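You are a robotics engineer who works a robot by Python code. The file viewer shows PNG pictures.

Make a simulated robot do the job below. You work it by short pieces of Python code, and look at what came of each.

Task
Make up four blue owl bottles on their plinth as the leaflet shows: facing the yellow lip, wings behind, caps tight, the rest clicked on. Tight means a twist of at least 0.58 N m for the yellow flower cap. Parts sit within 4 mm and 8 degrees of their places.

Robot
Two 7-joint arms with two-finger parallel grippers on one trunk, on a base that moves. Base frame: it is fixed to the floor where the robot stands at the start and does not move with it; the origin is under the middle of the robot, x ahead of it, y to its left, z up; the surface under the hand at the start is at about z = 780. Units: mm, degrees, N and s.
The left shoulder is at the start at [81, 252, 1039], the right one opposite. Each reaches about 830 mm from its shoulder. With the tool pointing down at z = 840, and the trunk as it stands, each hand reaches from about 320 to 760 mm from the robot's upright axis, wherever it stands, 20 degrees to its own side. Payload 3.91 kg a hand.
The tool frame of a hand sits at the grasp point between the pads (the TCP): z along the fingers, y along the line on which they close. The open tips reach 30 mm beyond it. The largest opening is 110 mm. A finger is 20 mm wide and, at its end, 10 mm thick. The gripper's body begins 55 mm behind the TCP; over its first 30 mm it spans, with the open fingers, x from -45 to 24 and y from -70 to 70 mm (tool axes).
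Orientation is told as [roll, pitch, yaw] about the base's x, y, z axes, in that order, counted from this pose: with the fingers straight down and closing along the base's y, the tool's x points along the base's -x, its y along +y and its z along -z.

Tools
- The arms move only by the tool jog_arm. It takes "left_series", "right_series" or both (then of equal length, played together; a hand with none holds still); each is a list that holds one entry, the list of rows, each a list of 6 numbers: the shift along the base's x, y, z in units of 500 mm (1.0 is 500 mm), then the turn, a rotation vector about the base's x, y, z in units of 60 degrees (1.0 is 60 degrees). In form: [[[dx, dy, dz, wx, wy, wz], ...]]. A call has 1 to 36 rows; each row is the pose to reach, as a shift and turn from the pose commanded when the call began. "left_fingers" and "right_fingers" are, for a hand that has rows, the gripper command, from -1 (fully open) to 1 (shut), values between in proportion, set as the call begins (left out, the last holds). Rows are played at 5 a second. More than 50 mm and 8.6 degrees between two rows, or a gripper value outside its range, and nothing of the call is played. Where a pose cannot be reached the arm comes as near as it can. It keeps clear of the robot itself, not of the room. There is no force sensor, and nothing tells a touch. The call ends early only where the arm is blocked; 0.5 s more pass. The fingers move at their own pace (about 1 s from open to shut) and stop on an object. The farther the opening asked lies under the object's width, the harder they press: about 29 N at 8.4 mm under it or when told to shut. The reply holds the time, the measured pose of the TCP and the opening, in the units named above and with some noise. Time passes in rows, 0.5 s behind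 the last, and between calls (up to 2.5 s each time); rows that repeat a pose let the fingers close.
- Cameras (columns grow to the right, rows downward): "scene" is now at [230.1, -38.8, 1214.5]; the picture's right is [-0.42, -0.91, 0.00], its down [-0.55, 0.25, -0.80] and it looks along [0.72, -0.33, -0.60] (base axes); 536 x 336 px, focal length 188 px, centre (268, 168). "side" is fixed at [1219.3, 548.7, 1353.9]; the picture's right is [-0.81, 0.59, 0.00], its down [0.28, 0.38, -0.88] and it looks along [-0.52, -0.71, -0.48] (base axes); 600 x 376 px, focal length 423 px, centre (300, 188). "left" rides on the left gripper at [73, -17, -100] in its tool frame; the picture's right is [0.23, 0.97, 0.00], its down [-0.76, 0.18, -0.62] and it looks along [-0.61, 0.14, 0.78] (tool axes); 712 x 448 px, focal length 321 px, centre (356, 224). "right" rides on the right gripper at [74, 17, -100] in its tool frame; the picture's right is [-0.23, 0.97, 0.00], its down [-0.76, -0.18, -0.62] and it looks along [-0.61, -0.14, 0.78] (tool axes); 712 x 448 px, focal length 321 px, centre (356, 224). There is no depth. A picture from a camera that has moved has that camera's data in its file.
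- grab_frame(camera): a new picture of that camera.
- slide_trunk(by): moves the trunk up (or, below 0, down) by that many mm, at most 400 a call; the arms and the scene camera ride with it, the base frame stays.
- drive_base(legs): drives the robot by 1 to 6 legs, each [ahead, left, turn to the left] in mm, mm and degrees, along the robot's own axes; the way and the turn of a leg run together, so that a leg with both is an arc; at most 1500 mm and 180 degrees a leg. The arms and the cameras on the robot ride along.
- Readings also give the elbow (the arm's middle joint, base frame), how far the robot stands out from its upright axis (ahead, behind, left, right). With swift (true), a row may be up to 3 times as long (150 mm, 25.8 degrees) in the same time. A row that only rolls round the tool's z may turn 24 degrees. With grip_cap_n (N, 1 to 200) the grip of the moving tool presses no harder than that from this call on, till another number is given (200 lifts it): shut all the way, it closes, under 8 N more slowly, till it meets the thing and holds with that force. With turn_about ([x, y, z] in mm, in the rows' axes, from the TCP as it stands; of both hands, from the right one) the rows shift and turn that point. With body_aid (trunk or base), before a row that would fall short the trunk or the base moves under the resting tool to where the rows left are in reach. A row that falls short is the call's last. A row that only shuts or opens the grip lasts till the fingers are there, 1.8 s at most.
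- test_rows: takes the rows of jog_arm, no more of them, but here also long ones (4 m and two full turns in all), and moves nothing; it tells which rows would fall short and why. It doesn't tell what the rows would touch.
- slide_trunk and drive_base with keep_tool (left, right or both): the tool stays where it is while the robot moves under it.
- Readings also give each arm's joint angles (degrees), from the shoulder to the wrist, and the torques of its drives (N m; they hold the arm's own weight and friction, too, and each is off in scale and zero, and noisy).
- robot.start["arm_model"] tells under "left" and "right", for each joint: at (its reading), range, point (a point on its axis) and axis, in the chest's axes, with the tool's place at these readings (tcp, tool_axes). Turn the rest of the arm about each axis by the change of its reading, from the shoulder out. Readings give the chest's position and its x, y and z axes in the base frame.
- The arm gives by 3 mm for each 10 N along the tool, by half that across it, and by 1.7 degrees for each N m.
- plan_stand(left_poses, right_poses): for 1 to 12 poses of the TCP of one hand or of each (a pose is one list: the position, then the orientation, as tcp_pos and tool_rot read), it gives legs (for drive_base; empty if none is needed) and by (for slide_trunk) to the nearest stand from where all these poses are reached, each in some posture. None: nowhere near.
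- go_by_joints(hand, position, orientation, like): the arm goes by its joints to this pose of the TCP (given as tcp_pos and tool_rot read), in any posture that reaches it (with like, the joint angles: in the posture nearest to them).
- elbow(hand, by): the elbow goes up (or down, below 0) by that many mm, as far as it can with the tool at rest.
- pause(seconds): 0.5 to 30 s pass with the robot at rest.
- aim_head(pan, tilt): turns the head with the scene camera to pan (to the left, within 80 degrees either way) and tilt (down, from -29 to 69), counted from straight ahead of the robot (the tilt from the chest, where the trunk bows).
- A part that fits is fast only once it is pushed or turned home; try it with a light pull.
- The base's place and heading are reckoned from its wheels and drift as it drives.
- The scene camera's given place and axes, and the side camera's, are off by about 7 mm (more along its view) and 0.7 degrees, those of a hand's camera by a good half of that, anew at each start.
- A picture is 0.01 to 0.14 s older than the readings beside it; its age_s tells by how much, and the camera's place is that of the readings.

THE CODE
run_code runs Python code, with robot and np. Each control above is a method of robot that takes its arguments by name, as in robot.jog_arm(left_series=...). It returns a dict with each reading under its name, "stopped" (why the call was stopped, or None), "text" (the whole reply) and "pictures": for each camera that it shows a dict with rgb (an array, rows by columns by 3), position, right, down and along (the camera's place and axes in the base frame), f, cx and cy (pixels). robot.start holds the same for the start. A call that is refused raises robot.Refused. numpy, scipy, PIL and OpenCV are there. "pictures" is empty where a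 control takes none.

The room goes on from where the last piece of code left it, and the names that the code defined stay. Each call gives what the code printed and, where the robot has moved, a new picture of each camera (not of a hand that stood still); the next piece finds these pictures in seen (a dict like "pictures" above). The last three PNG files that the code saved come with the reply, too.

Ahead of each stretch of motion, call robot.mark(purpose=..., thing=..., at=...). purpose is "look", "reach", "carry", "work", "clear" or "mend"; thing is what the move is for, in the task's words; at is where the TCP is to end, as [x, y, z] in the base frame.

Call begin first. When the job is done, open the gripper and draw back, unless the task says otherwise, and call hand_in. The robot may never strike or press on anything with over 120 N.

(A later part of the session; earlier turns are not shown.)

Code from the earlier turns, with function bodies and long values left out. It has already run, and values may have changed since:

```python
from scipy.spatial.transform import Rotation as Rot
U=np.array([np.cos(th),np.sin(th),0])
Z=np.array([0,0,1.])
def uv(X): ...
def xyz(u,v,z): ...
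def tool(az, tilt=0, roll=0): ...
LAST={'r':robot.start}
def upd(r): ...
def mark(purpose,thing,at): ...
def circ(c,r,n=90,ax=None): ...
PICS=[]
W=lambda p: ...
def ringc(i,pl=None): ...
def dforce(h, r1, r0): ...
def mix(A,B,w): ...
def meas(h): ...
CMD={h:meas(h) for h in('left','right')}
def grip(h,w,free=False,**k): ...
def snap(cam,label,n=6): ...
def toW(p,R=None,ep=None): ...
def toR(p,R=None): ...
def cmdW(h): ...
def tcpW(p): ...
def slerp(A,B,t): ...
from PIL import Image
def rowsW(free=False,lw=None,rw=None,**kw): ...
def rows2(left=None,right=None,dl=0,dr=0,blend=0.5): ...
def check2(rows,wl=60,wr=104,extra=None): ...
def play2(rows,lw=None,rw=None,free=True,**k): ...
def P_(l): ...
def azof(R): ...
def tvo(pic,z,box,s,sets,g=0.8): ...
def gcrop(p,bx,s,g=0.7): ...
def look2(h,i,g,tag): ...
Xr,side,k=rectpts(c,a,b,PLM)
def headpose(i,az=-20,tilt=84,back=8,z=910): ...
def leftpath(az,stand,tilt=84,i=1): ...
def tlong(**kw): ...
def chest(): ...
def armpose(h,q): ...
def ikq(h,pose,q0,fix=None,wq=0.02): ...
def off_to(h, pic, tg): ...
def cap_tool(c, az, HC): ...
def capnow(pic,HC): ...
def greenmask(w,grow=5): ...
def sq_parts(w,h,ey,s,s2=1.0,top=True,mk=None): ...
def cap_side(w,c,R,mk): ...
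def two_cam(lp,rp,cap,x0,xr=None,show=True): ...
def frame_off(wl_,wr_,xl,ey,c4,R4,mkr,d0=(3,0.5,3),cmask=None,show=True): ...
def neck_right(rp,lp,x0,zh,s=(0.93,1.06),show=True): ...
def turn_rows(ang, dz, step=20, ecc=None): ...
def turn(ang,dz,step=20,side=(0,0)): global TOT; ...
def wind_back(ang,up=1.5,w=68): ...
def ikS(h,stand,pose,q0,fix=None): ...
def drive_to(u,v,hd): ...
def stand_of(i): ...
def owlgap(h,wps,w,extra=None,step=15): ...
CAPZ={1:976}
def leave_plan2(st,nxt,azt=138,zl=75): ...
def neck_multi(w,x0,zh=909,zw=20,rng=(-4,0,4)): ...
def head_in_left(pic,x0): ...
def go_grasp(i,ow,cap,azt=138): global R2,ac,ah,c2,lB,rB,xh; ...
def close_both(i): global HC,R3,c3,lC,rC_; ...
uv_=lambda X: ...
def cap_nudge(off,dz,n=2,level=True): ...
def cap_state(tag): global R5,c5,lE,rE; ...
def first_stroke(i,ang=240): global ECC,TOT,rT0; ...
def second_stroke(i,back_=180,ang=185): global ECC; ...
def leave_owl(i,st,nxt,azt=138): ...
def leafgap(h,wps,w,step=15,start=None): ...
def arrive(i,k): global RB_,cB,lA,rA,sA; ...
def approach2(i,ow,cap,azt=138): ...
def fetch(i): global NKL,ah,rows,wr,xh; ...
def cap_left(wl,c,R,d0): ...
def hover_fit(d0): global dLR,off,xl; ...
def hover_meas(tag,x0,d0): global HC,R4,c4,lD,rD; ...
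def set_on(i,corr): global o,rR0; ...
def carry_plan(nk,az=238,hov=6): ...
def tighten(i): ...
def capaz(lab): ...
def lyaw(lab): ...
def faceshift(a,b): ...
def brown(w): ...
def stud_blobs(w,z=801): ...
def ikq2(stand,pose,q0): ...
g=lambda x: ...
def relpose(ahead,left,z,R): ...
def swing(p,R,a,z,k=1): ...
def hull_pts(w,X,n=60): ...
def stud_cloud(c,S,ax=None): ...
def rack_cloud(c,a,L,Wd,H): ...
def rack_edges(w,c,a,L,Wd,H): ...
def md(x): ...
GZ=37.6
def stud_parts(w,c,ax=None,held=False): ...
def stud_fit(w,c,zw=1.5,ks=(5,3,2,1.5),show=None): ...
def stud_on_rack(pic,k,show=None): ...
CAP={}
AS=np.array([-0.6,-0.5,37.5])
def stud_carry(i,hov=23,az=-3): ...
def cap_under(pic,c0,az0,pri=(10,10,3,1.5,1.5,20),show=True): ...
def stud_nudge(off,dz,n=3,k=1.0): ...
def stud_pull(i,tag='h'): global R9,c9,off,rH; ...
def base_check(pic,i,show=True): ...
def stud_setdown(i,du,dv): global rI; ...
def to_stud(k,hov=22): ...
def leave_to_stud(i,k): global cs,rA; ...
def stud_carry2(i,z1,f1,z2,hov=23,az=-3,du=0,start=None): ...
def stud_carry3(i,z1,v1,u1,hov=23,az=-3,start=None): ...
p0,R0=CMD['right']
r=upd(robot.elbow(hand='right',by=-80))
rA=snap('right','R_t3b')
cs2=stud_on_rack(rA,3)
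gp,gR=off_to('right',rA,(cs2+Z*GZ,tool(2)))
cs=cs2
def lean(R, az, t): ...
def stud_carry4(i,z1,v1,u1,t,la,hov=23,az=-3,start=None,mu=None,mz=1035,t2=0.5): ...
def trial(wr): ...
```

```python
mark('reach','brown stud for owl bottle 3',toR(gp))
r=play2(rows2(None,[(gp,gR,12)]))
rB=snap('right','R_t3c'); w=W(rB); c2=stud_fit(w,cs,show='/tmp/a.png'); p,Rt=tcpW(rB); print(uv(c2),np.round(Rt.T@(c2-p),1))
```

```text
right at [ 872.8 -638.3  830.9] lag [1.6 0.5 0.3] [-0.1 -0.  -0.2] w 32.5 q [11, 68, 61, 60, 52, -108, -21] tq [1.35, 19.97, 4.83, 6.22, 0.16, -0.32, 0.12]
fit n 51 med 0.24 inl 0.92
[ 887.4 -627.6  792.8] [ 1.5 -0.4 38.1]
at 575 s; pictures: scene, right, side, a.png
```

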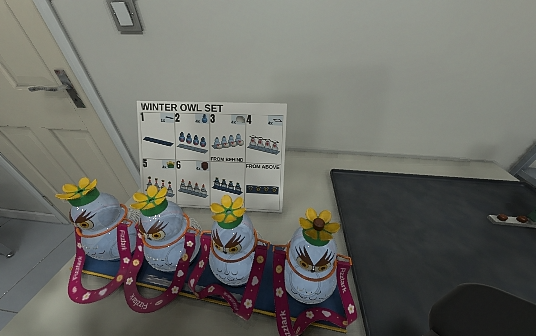

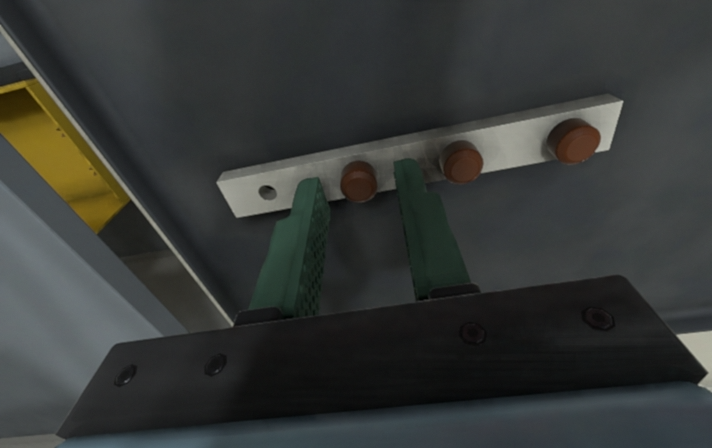

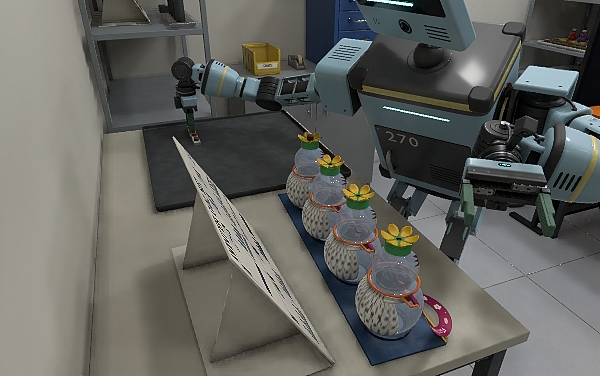

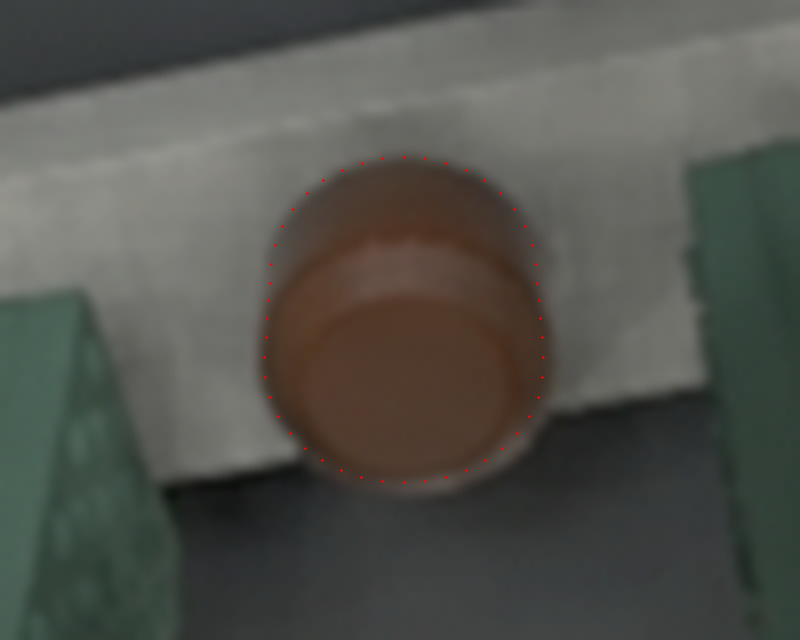

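```python
pc,Rc=cmdW('right'); d=Rt@(np.array([1.5,-0.4,38.1])-np.array([-0.3,-0.1,37.6]))
r=rowsW(right=[(pc+d,Rc)],free=True)
grip('right',0)
rC=snap('right','R_t3d'); w=W(rC); p,Rt=tcpW(rC); c3=stud_fit(w,c2,show='/tmp/a.png'); print(uv(c3),np.round(Rt.T@(c3-p),1))
for t in (0,15,25,35):
  for la in (-70,-45):
    for (z1,v1,u1) in [(875,-330,900),(875,-330,930),(890,-380,900)]:
        if t==0 and la==-70: continue
        wr=stud_carry4(3,z1,v1,u1,t,la)
        n,tx=trial(wr); print(t,la,(z1,v1,u1),n,tx[:110])
```

```text
right at [ 870.9 -639.   830.4] lag [0.9 0.1 0.2] [-0.1 -0.2 -0.1] w 32.5 q [11, 67, 62, 61, 52, -109, -21] tq [0.45, 19.91, 4.72, 6.82, 0.04, -0.39, 0.06]
  right at [ 871.  -638.9  830.5] lag [0.7 0.1 0.2] [-0.  -0.1 -0.1] w 15.4 q [11, 67, 62, 61, 52, -109, -21] tq [0.92, 19.35, 4.4, 6.43, 0.15, -0.43, 0.1]
fit n 51 med 0.4 inl 0.71
[ 888.2 -628.1  792.7] [-0.6 -0.5 37.8]
0 -45 (875, -330, 900) 27 right hand would fall short: row 24, 25, 26, 27 (row 24: joint 2 at its end (1 is at the shoulder); short by 1
0 -45 (875, -330, 930) 27 right hand would fall short: row 24, 25, 26, 27 (row 24: joint 2 at its end (1 is at the shoulder); short by 1
0 -45 (890, -380, 900) 26 right hand would fall short: row 23, 24, 25, 26 (row 23: joint 2 at its end (1 is at the shoulder); short by 1
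15 -70 (875, -330, 900) 27 right hand would fall short: row 24, 25, 26, 27 (row 24: joint 2 at its end (1 is at the shoulder); short by 2
15 -70 (875, -330, 930) 27 right hand would fall short: row 24, 25, 26, 27 (row 24: joint 2 at its end (1 is at the shoulder); short by 2
15 -70 (890, -380, 900) 26 right hand would fall short: row 23, 24, 25, 26 (row 23: joint 2 at its end (1 is at the shoulder); short by 2
15 -45 (875, -330, 900) 27 right hand would fall short: row 24, 25, 26, 27 (row 24: joint 2 at its end (1 is at the shoulder); short by 2
15 -45 (875, -330, 930) 27 right hand would fall short: row 24, 25, 26, 27 (row 24: joint 2 at its end (1 is at the shoulder); short by 1
15 -45 (890, -380, 900) 26 right hand would fall short: row 23, 24, 25, 26 (row 23: joint 2 at its end (1 is at the shoulder); short by 2
25 -70 (875, -330, 900) 27 right hand would fall short: row 24, 25, 26, 27 (row 24: joint 2 at its end (1 is at the shoulder); short by 2
25 -70 (875, -330, 930) 27 right hand would fall short: row 24, 25, 26, 27 (row 24: joint 2 at its end (1 is at the shoulder); short by 2
25 -70 (890, -380, 900) 26 right hand would fall short: row 13, 14, 15, 16, 17, 18, 19, 20, 23, 24, 25, 26 (row 13: joint 6 at its end (1
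25 -45 (875, -330, 900) 27 right hand would fall short: row 24, 25, 26, 27 (row 24: joint 2 at its end (1 is at the shoulder); short by 2
25 -45 (875, -330, 930) 27 every row is in reach
25 -45 (890, -380, 900) 26 right hand would fall short: row 23, 24, 25, 26 (row 23: joint 2 at its end (1 is at the shoulder); short by 2
35 -70 (875, -330, 900) 27 right hand would fall short: row 24, 25, 26, 27 (row 24: joint 2 at its end (1 is at the shoulder); short by 2
35 -70 (875, -330, 930) 27 right hand would fall short: row 24, 25, 26, 27 (row 24: joint 2 at its end (1 is at the shoulder); short by 2
35 -70 (890, -380, 900) 26 right hand would fall short: row 12, 13, 14, 15, 16, 17, 18, 19, 20, 21, 22, 23, 24, 25, 26 (row 12: joint 1, 
35 -45 (875, -330, 900) 27 right hand would fall short: row 24, 25, 26, 27 (row 24: joint 2 at its end (1 is at the shoulder); short by 2
35 -45 (875, -330, 930) 27 every row is in reach
35 -45 (890, -380, 900) 26 right hand would fall short: row 23, 24, 25, 26 (row 23: joint 2 at its end (1 is at the shoulder); short by 2
at 576 s; pictures: scene, right, side, a.png
```

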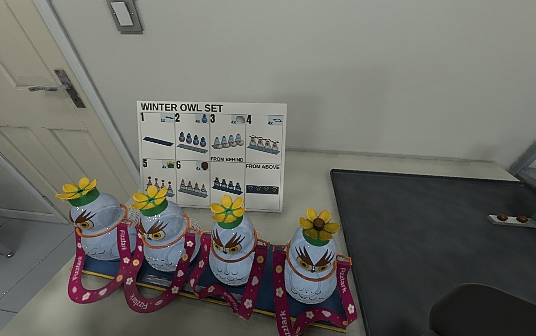

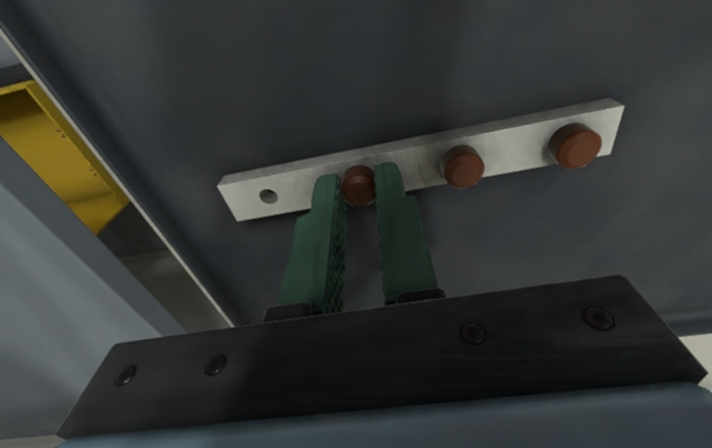

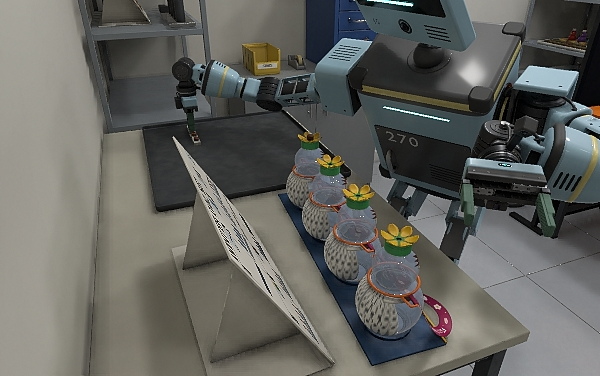

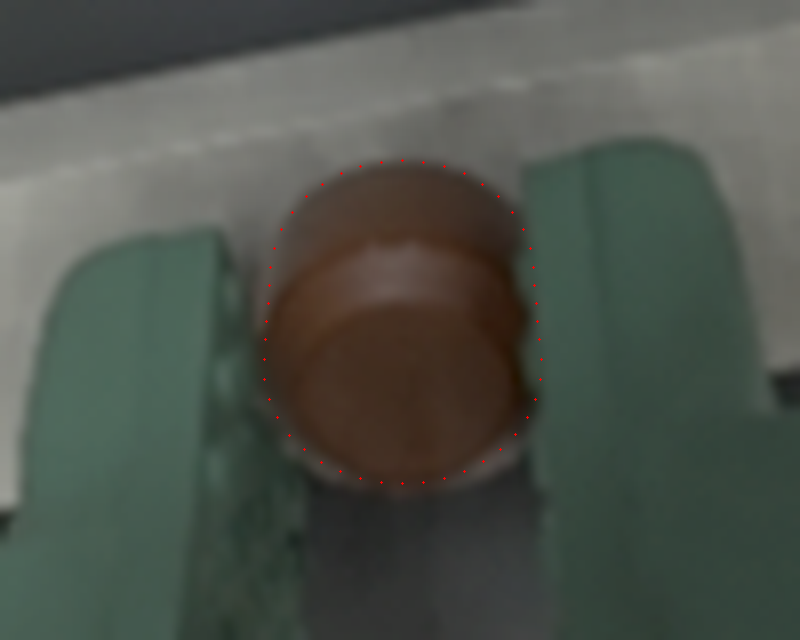

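```python
AS=np.array([-0.6,-0.5,37.7])
for t in (20,28,35):
  for la in (-50,-35,-20):
    out=[]
    for (z1,v1,u1) in [(875,-330,930),(875,-330,960),(875,-280,920),(875,-280,950),(900,-300,950),(875,-400,960)]:
        wr=stud_carry4(3,z1,v1,u1,t,la); n,tx=trial(wr); out.append(('ok%d'%n) if 'every row' in tx else tx.split('(')[1][:22] if '(' in tx else tx)
    print(t,la,out)
wr=stud_carry4(3,875,-330,930,28,-45)
for wp in wr[2:]:
    print('wp',uv(wp[0]))
    for q1 in (70,90,110,130,150,168):
        q,e=ikq('right',wp,[q1,35,-70,100,100,-100,90],fix=(0,q1)); P=armpose('right',q)[2]
        print('  ',np.round(q).astype(int).tolist(),round(e,1),'elbow',uv(toW(P[3])),'wrist',uv(toW(P[5])))
```

```text
20 -50 ['ok27', 'row 25: joint 2 at its', 'row 25: joint 2 at its', 'ok28', 'row 25: joint 2 at its', 'row 24: joint 2 at its']
20 -35 ['ok27', 'ok28', 'ok28', 'ok28', 'row 25: joint 2 at its', 'row 24: joint 2 at its']
20 -20 ['ok27', 'ok28', 'ok28', 'ok28', 'ok28', 'row 24: joint 2 at its']
28 -50 ['ok27', 'row 25: joint 2 at its', 'ok28', 'ok28', 'row 25: joint 2 at its', 'row 24: joint 2 at its']
28 -35 ['ok27', 'ok28', 'ok28', 'ok28', 'row 25: joint 2 at its', 'row 24: joint 2 at its']
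28 -20 ['ok27', 'ok28', 'ok28', 'ok28', 'ok28', 'row 24: joint 2 at its']
35 -50 ['ok27', 'ok28', 'ok28', 'ok28', 'row 25: joint 2 at its', 'row 24: joint 2 at its']
35 -35 ['ok27', 'ok28', 'row 25: joint 2 at its', 'ok28', 'ok28', 'row 24: joint 2 at its']
35 -20 ['ok27', 'ok28', 'ok28', 'ok28', 'ok28', 'row 24: joint 2 at its']
wp [ 930. -330.  875.]
   [70, 93, -38, 113, 64, -92, 54] 0.0 elbow [ 660.9 -496.4 1053.5] wrist [ 866.9 -266.8 1042.7]
   [90, 92, -57, 113, 63, -93, 53] 0.0 elbow [ 661.  -496.7 1046.4] wrist [ 866.9 -266.8 1042.7]
   [110, 92, -76, 113, 63, -94, 53] 0.0 elbow [ 661.  -496.7 1042. ] wrist [ 866.9 -266.8 1042.7]
   [130, 92, -96, 113, 62, -95, 52] 0.0 elbow [ 661.  -496.7 1038.4] wrist [ 866.9 -266.8 1042.7]
   [150, 92, -115, 113, 62, -96, 52] 0.0 elbow [ 661.1 -496.7 1034.4] wrist [ 866.9 -266.8 1042.7]
   [168, 93, -132, 113, 61, -96, 52] 0.0 elbow [ 661.1 -496.5 1029.6] wrist [ 866.9 -266.8 1042.7]
wp [ 761.9 -130.  1035. ]
   [88, 20, 0, 133, 41, -175, 60] 35.7 elbow [ 753.8 -175.8  882.4] wrist [ 718.6 -121.  1184.1]
   [94, 15, 0, 129, 87, -182, 109] 7.4 elbow [ 757.8 -141.   907. ] wrist [ 720.2 -111.2 1211.9]
   [110, 55, -34, 128, 100, -139, 103] 0.0 elbow [ 779.  -334.2 1015. ] wrist [ 720.2 -110.6 1219.3]
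   [130, 64, -59, 128, 104, -124, 99] 0.0 elbow [ 758.8 -379.6 1073.1] wrist [ 720.2 -110.6 1219.3]
   [150, 67, -83, 128, 106, -115, 97] 0.0 elbow [ 740.3 -399.3 1112.3] wrist [ 720.2 -110.6 1219.4]
   [168, 67, -103, 128, 108, -108, 94] 0.0 elbow [ 722.4 -410.1 1144.8] wrist [ 720.2 -110.6 1219.4]
wp [ 686.6   79.7 1048. ]
   [87, -45, 0, 116, 97, -213, 172] 45.4 elbow [509.7  82.6 923.3] wrist [ 643.7   80.3 1201.3]
   [96, -32, 0, 109, 109, -196, 175] 11.1 elbow [586.5  64.9 934. ] wrist [ 679.4   78.6 1228. ]
   [110, 10, -34, 107, 91, -145, 127] 0.0 elbow [759.8 -82.7 985.8] wrist [ 686.6   79.6 1238. ]
   [130, 27, -62, 107, 106, -118, 121] 0.0 elbow [ 788.9 -169.8 1087.8] wrist [ 686.6   79.6 1238. ]
   [150, 32, -86, 107, 117, -100, 114] 0.0 elbow [ 769.  -210.6 1173.1] wrist [ 686.6   79.6 1238. ]
   [168, 30, -109, 107, 128, -86, 105] 0.0 elbow [ 727.8 -226.2 1243.5] wrist [ 686.6   79.6 1238. ]
wp [ 671.4  122.  1023.5]
   [82, -54, 0, 112, 101, -220, 184] 39.1 elbow [458.1  88.4 930. ] wrist [ 628.8  115.3 1185.7]
   [92, -39, -1, 105, -61, -158, 11] 4.4 elbow [547.   76.9 929.3] wrist [ 667.9  120.7 1209.9]
   [110, 7, -41, 104, 85, -139, 124] 0.0 elbow [751.4 -67.5 983.3] wrist [ 671.4  121.9 1213.5]
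   [130, 22, -67, 104, 103, -113, 122] 0.0 elbow [ 781.5 -137.  1086.6] wrist [ 671.4  122.  1213.5]
   [150, 25, -91, 104, 116, -94, 115] 0.0 elbow [ 761.9 -171.  1178.2] wrist [ 671.4  122.  1213.5]
   [168, 22, -113, 104, 129, -79, 106] 0.0 elbow [ 714.9 -180.9 1254.2] wrist [ 671.4  121.9 1213.5]
at 576 s; pictures: scene, side
```

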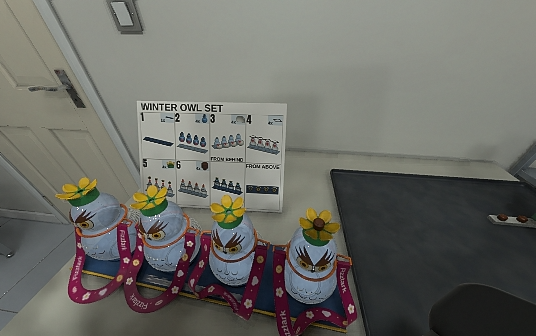

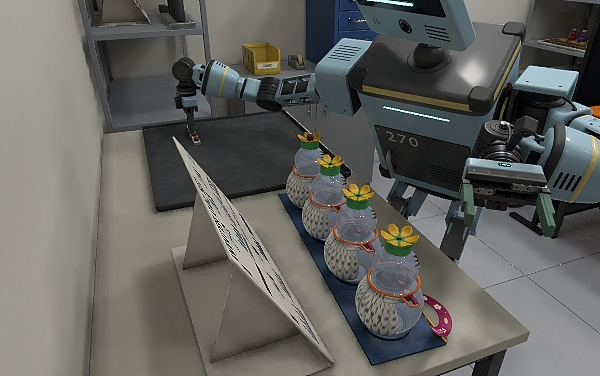

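```python
wr=stud_carry4(3,875,-285,940,20,-20); n,tx=trial(wr); print(n,tx); assert 'every row' in tx
sc_=np.array([[0,0,45.],[8,0,38],[-8,0,38],[0,8,38],[0,-8,38]])
owlgap('right',wr,16,sc_,step=60)
rows=rows2(None,wr); check2(rows,92,16)
```

```text
28 every row is in reach
right to owls [504, 504, 427, 314, 204, 144, 117, 39, 23, 2]
28 rows; hand-hand [910, 910, 910, 904, 874, 833, 791, 749, 708, 667, 628, 591, 560, 533, 506, 481, 458, 429, 397, 358, 318, 278, 238, 204, 184, 170, 159, 156]
every row is in reach
at 576 s; pictures: scene, side
```

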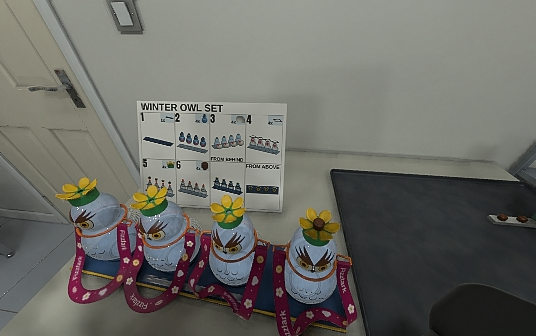

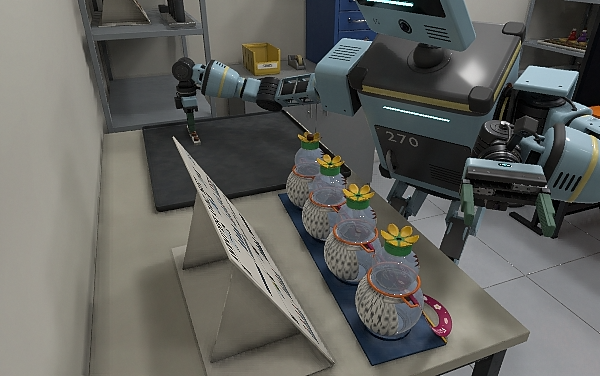

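```python
print(CAPZ)
mark('carry','brown stud to the cap of owl bottle 3',toR(wr[-1][0]))
r=play2(rows)
rD=snap('right','R_s3d'); c0=CAP[3][0].copy(); c0[2]=945
c6,R6,off=cap_under(rD,c0,None)
```

```text
{1: 976, 2: 976, 3: 976, 4: 977}
  right at [ 668.6  115.  1021.8] lag [-2.5 -0.1 -1.7] [0.2 0.1 0.3] w 15.4 q [142, 25, -82, 104, 111, -100, 118] tq [15.15, -0.42, 6.36, -1.4, 0.09, -0.47, -0.01]
fit n 133 med 0.23 inl 0.92
cap [671.2 121.7 944.2] az 26.6 up [-0.7  0.2]
stud underside from hole [-1.  -0.3 22.5] tool az -2.8
at 582 s; pictures: scene, right, side, a.png
```

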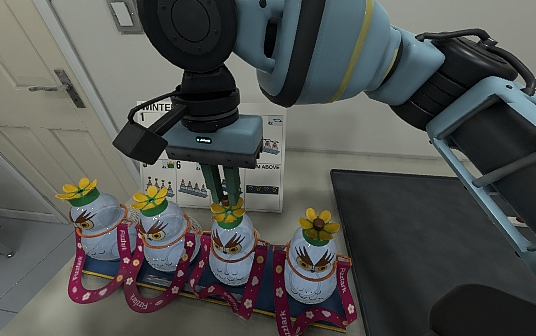

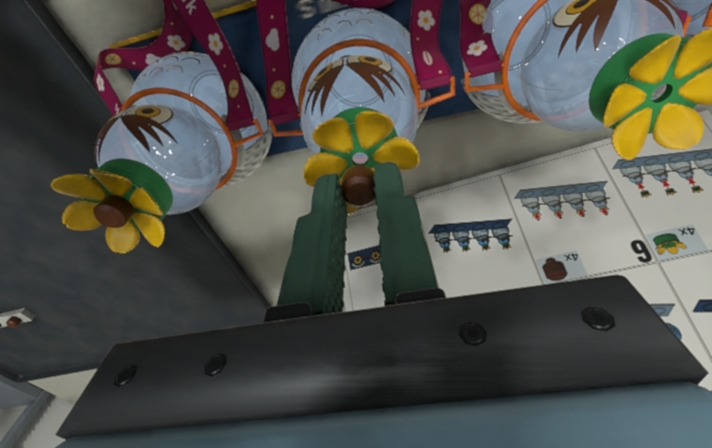

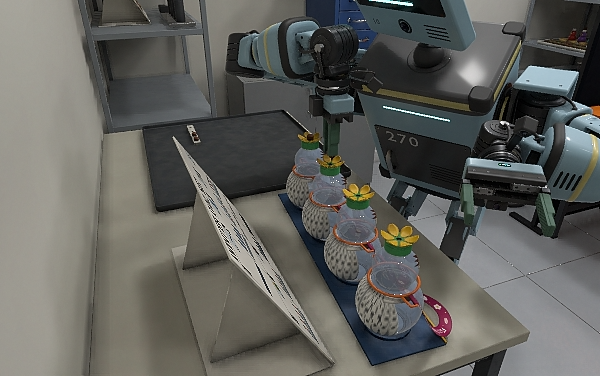

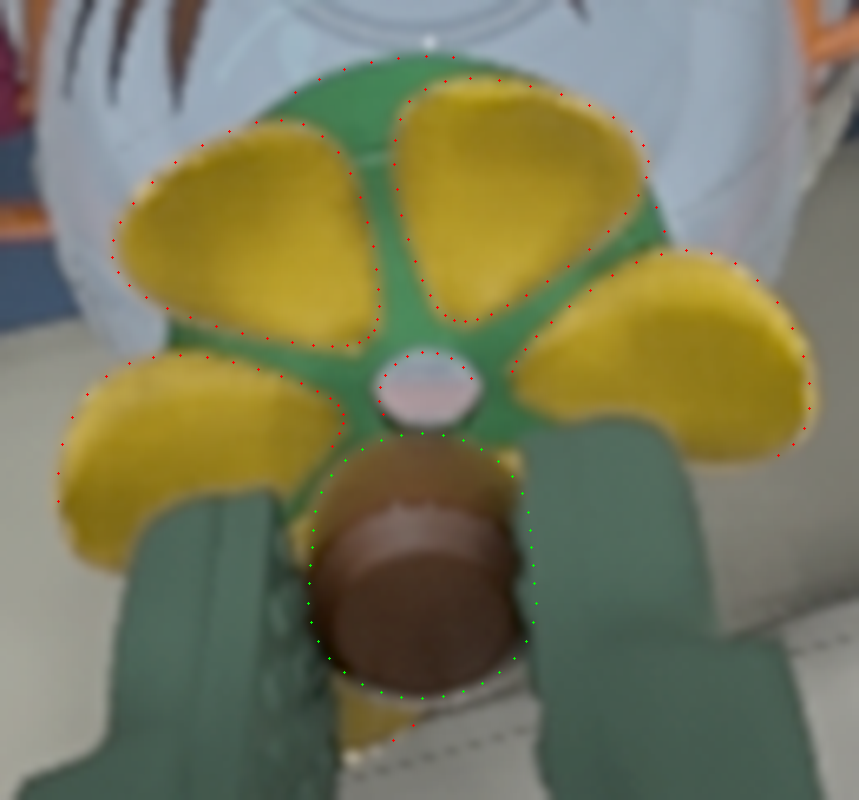

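```python
mark('carry','brown stud into the hole of the cap on owl bottle 3',toR(cmdW('right')[0]-Z*off[2]))
r=stud_nudge(off,off[2]-10,k=0.9)
rE=snap('right','R_s3e'); c6,R6,off=cap_under(rE,c6,azof(R6))
```

```text
right at [ 671.5  113.6 1010.6] lag [ 0.4 -1.8  0.2] [0.1 0.1 0.2] w 15.4 q [141, 26, -82, 106, 110, -100, 118] tq [15.12, -0.63, 6.44, -1.23, 0.08, -0.24, 0.1]
fit n 89 med 0.28 inl 0.85
cap [671.1 122.2 943.5] az 26.7 up [-0.5  0.3]
stud underside from hole [ 1.4 -2.2 11.6] tool az -2.7
at 583 s; pictures: scene, right, side, a.png
```

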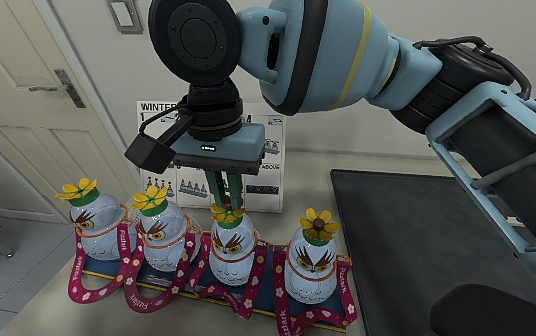

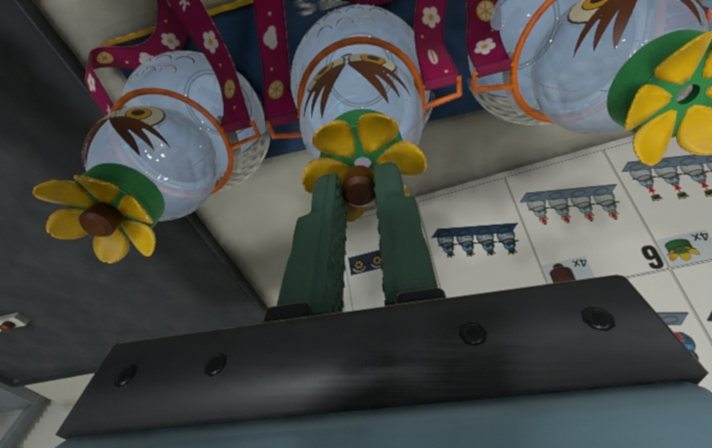

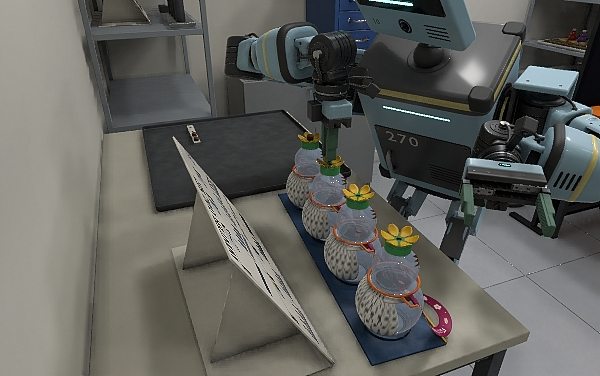

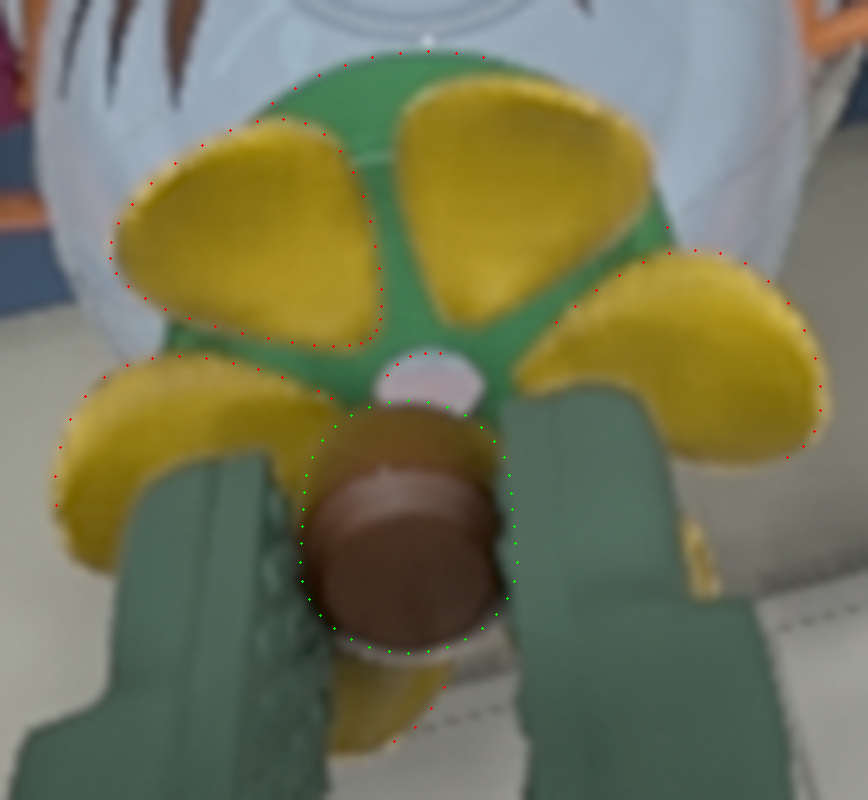

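```python
r=stud_nudge(off*np.array([0.8,0.95,1]),2.0,n=2,k=1.0)
rE=snap('right','R_s3e2'); c6,R6,off=cap_under(rE,np.r_[c6[:2],944.3],azof(R6),pri=(10,10,0.5,1.5,1.5,20))
```

```text
right at [ 669.6  115.7 1008.8] lag [-0.4 -1.7  0.4] [0.  0.  0.2] w 15.4 q [141, 25, -83, 105, 109, -100, 118] tq [15.09, -1.36, 6.14, -1.79, -0.01, -0.3, 0.02]
fit n 83 med 0.27 inl 0.83
cap [669.8 122.1 944.2] az 26.2 up [-0.5  0.4]
stud underside from hole [ 0.8 -0.1  9.1] tool az -2.7
at 584 s; pictures: scene, side, a.png
```

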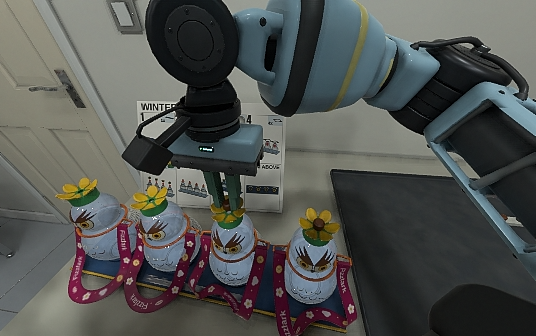

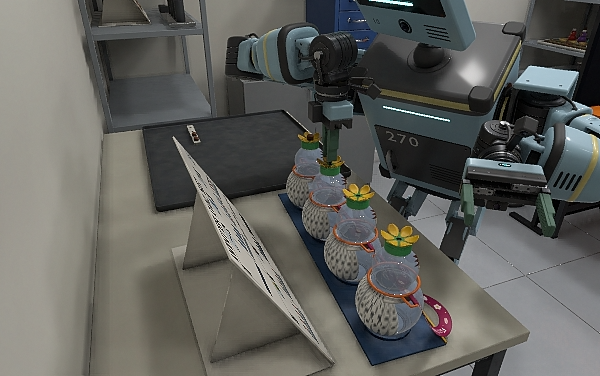

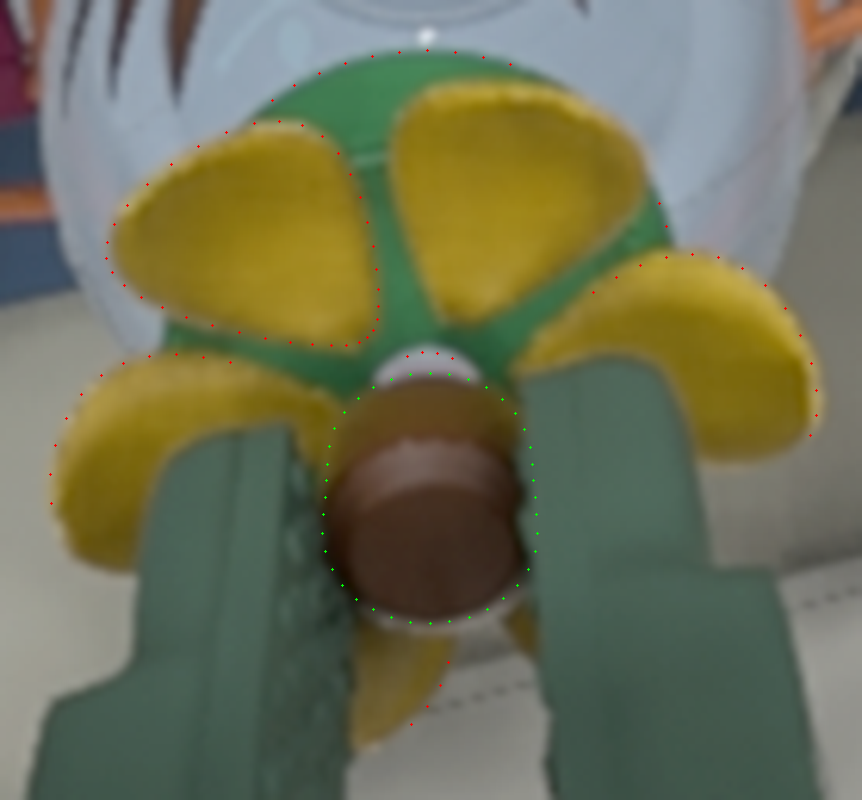

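```python
rR0=LAST['r']; r=stud_nudge(off,off[2]+0.5,k=0.5); print(dforce('right',r,rR0))
rF=snap('right','R_s3f'); c7,R7,off=cap_under(rF,c6,azof(R6),pri=(10,10,0.5,1.5,1.5,20))
```

```text
right at [ 670.   116.7 1001.5] lag [ 0.3 -0.8  2.7] [0.  0.1 0.2] w 15.4 q [141, 25, -84, 106, 109, -98, 119] tq [14.01, -0.76, 5.69, -1.14, -0.08, -0.08, 0.13]
[-0.5 -2.7 -3.4  0.7 -0.  -0.1]
fit n 66 med 0.27 inl 0.83
cap [671.1 122.6 944.2] az 26.3 up [-0.4  0.3]
stud underside from hole [-0.2  0.4  1.8] tool az -2.7
at 585 s; pictures: scene, right, side, a.png
```

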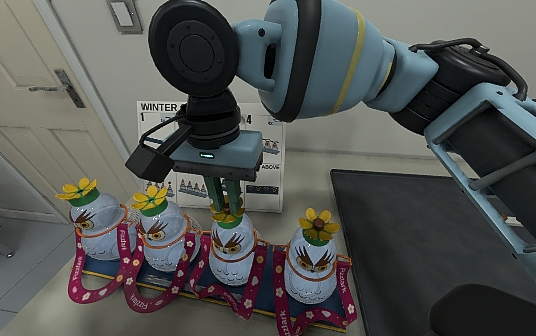

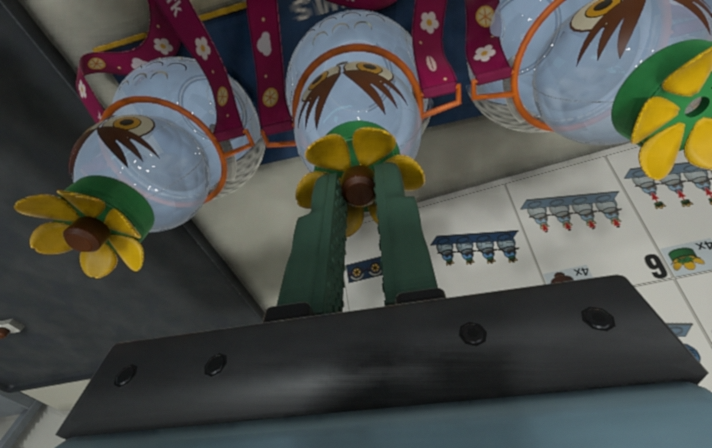

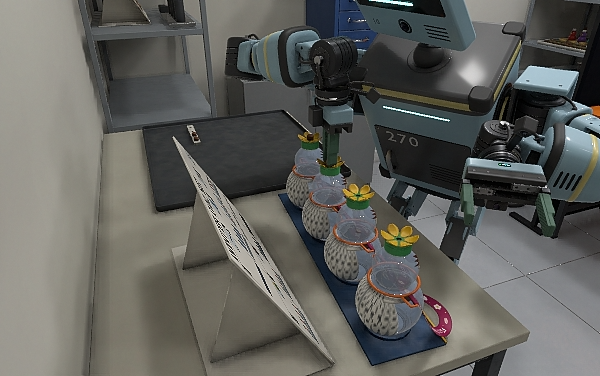

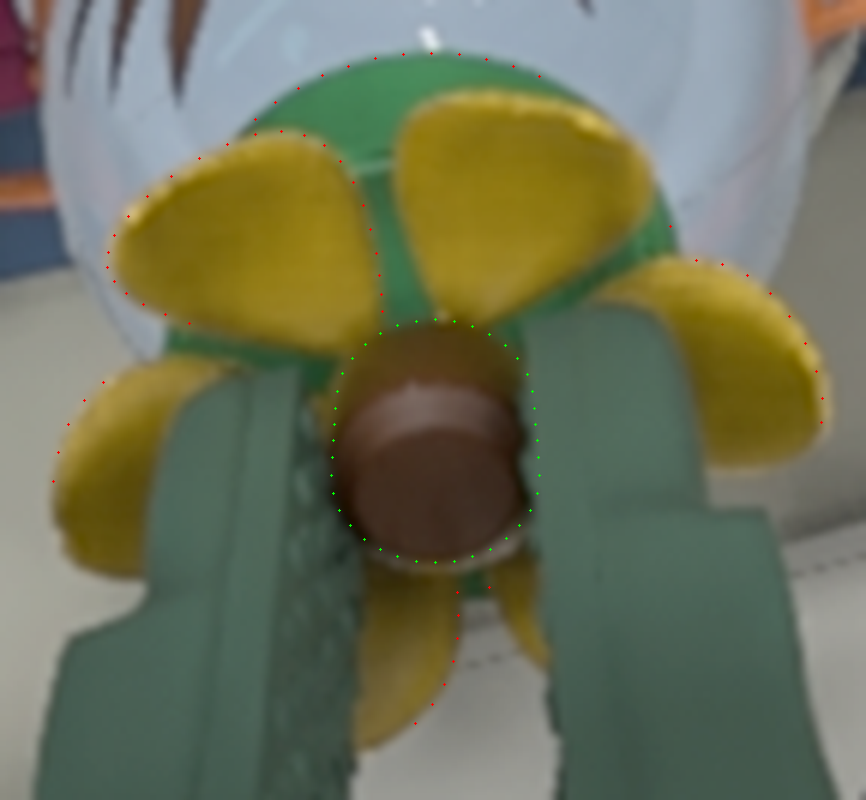

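```python
pc,Rc=cmdW('right')
mark('work','brown stud: press it home on owl bottle 3',toR(pc-Z*6.5))
r=rowsW(right=[(pc-Z*3.3,Rc),(pc-Z*6.5,Rc)]); print(dforce('right',r,rR0))
rG=snap('right','R_s3g'); c8,R8,off=cap_under(rG,c7,azof(R7),pri=(10,10,1.0,1.5,1.5,20))
Image.fromarray(base_check(rG,3)).save('/tmp/b.png')
```

```text
right at [ 669.9  117.1 1001.2] lag [ 0.3 -0.4  8.9] [ 0.4 -0.   0.1] w 15.4 q [141, 26, -84, 106, 109, -98, 119] tq [8.27, -1.57, 2.29, 1.02, -0.1, 0.07, 0.14]
[ -2.5  -5.  -17.9   1.3  -0.3  -0.1]
fit n 40 med 0.17 inl 0.95
cap [671.4 123.8 944.2] az 24.4 up [0.3 0.9]
stud underside from hole [-0.7 -0.4  1.6] tool az -2.8
base circle [270.   0.  -1.]
at 585 s; pictures: scene, side, a.png, b.png
```

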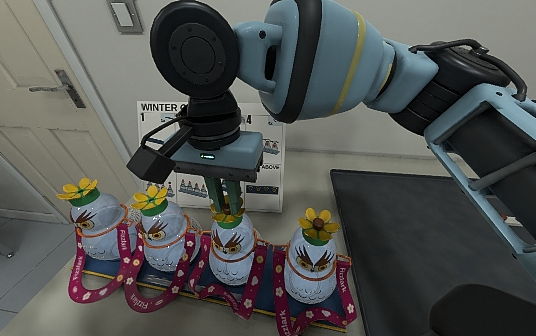

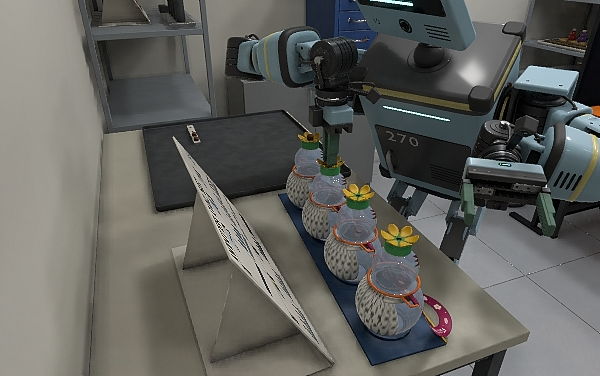

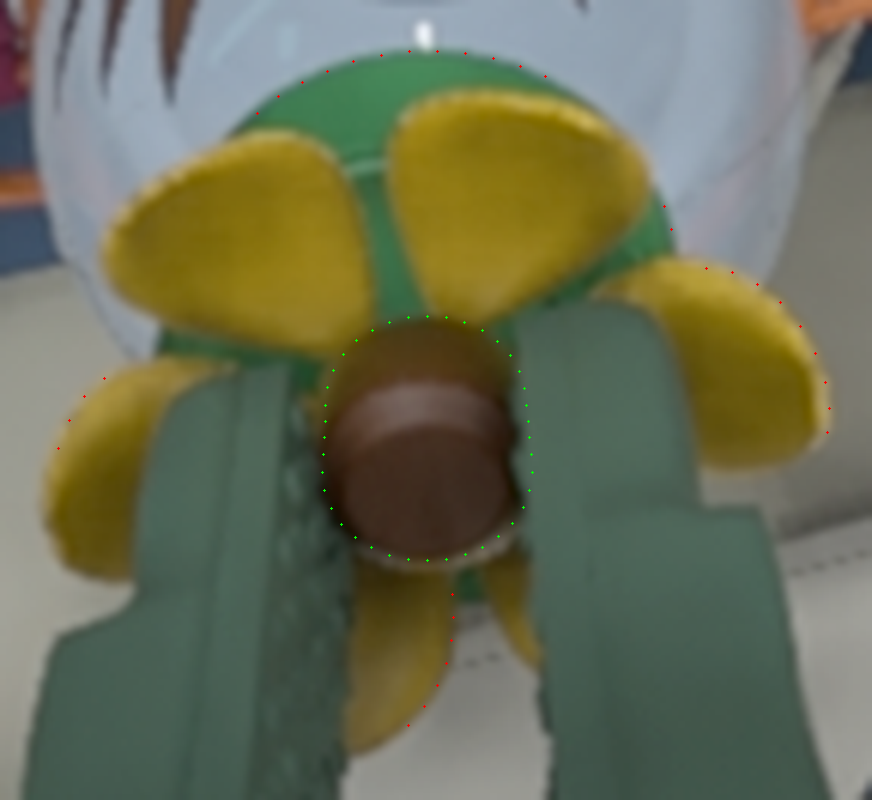

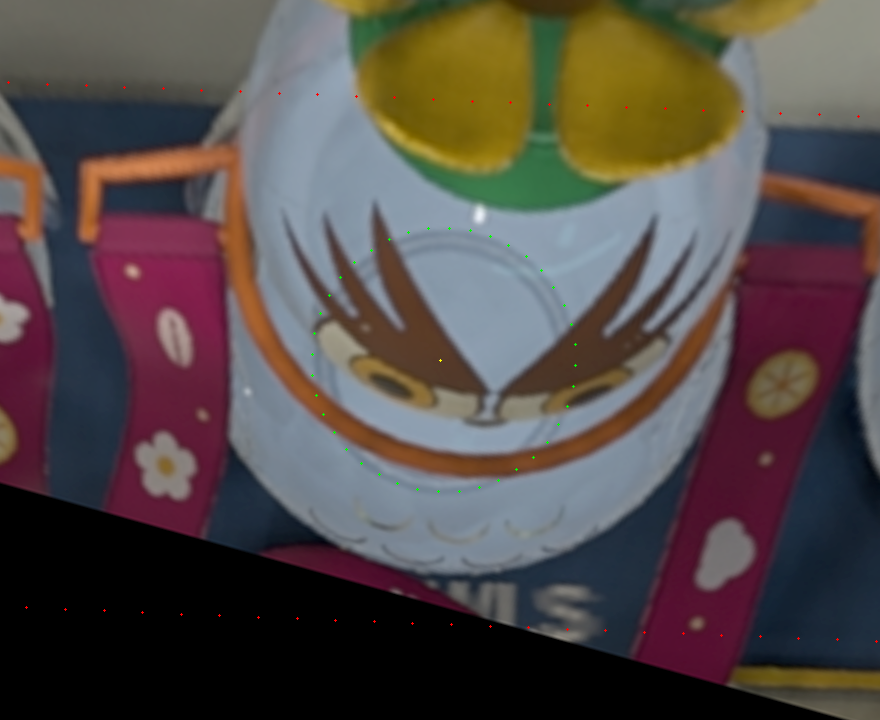

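```python
ks=[p['label'] for p in PICS if p['label'].startswith('R_s4')]; print(ks)
for k in ks+['R_s3f','R_s3g']:
    p,Rt=tcpW(P_(k)); print(k,uv(p),np.round(uv(Rt[:,2]*57.3),1))
Image.fromarray(np.hstack([gcrop(P_(k),(285,100,440,245),6,0.7) for k in ('R_s4g','R_s3g')])).save('/tmp/a.png')
a=np.asarray(gcrop(P_('R_s4g'),(285,100,440,245),6,0.7),float); b=np.asarray(gcrop(P_('R_s3g'),(285,100,440,245),6,0.7),float)
Image.fromarray(np.dstack([a[...,0],b[...,0],b[...,0]]).astype(np.uint8)).save('/tmp/b.png')
```

```text
['R_s4b', 'R_s4c', 'R_s4d', 'R_s4e', 'R_s4f', 'R_s4g', 'R_s4h', 'R_s4i', 'R_s4j']
R_s4b [ 888.6 -673.5  830.3] [ -0.1  -0.1 -57.3]
R_s4c [ 888.5 -673.6  830.4] [ -0.1  -0.1 -57.3]
R_s4d [ 658.8  -19.6 1024.4] [  0.1  -0.  -57.3]
R_s4e [ 663.3  -22.  1008.1] [  0.1   0.  -57.3]
R_s4f [ 661.4  -23.6 1001.4] [  0.    0.3 -57.3]
R_s4g [ 661.8  -22.9 1000.5] [  0.3   0.3 -57.3]
R_s4h [ 662.5  -22.1 1003.4] [  0.1   0.2 -57.3]
R_s4i [ 661.   -20.3 1000.9] [  0.2   0.2 -57.3]
R_s4j [ 660.8  -21.1 1015.3] [  0.1   0.1 -57.3]
R_s3f [ 670.3  123.6 1001.5] [ -0.1   0.1 -57.3]
R_s3g [ 670.2  124.  1001.2] [ -0.    0.4 -57.3]
at 585 s; pictures: a.png, b.png
```

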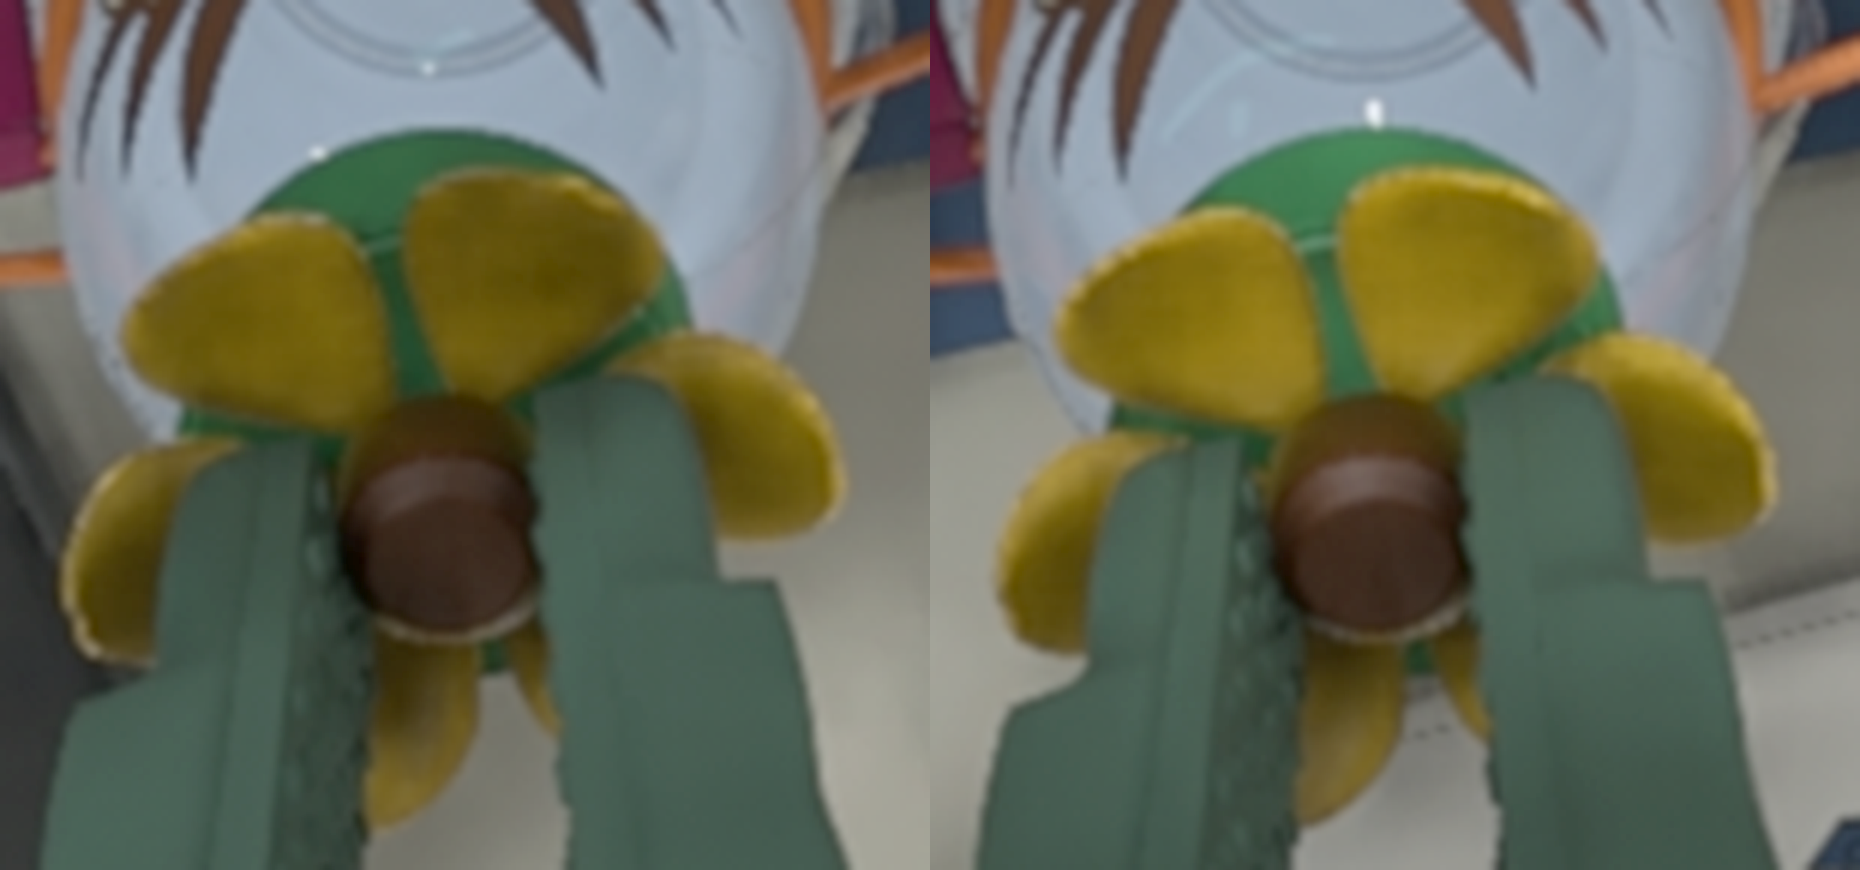

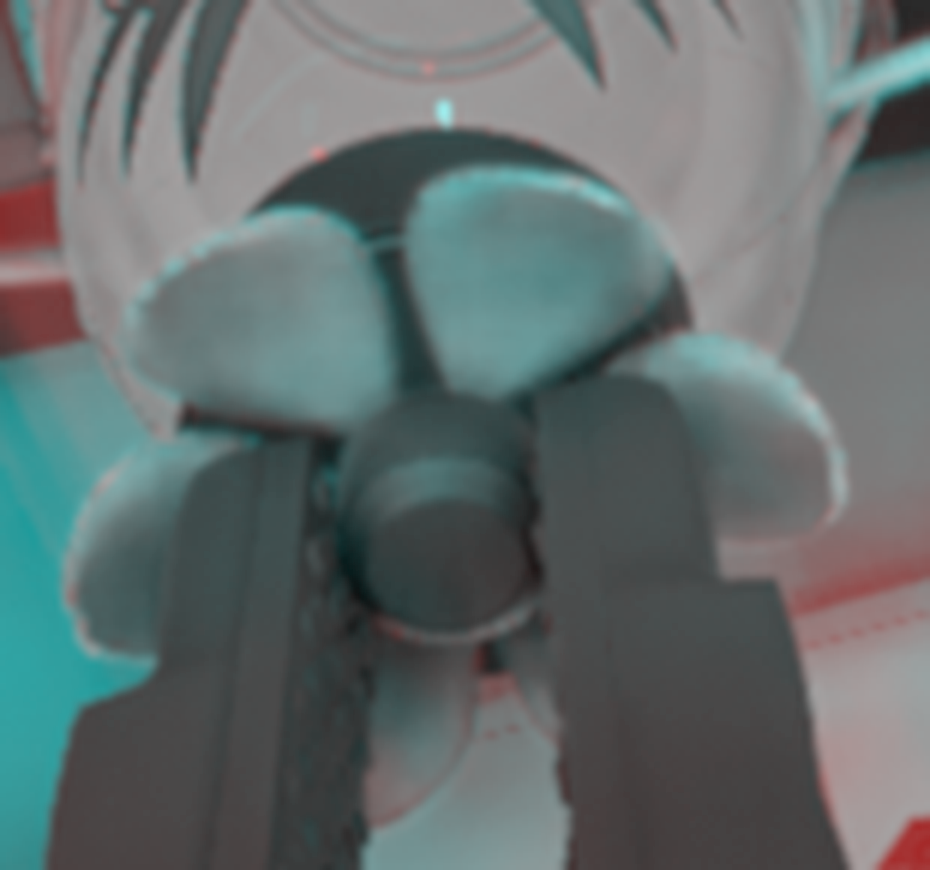

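```python
print(uv(Xr[0]),uv(Xr[-1]),len(Xr))
for k in ('R_s3d','R_s3g'):
    im=tvo(W(P_(k)),781.5,(570,780,-130,330),4,[Xr]+[circ(np.r_[ringc(i)[:2],781.5],33,40) for i in (2,3,4)])
    Image.fromarray(im).save('/tmp/a.png' if k=='R_s3d' else '/tmp/b.png')
```

```text
[750.8 483.8 781.3] [742.6 484.2 781.3] 152
at 585 s; pictures: a.png, b.png
```

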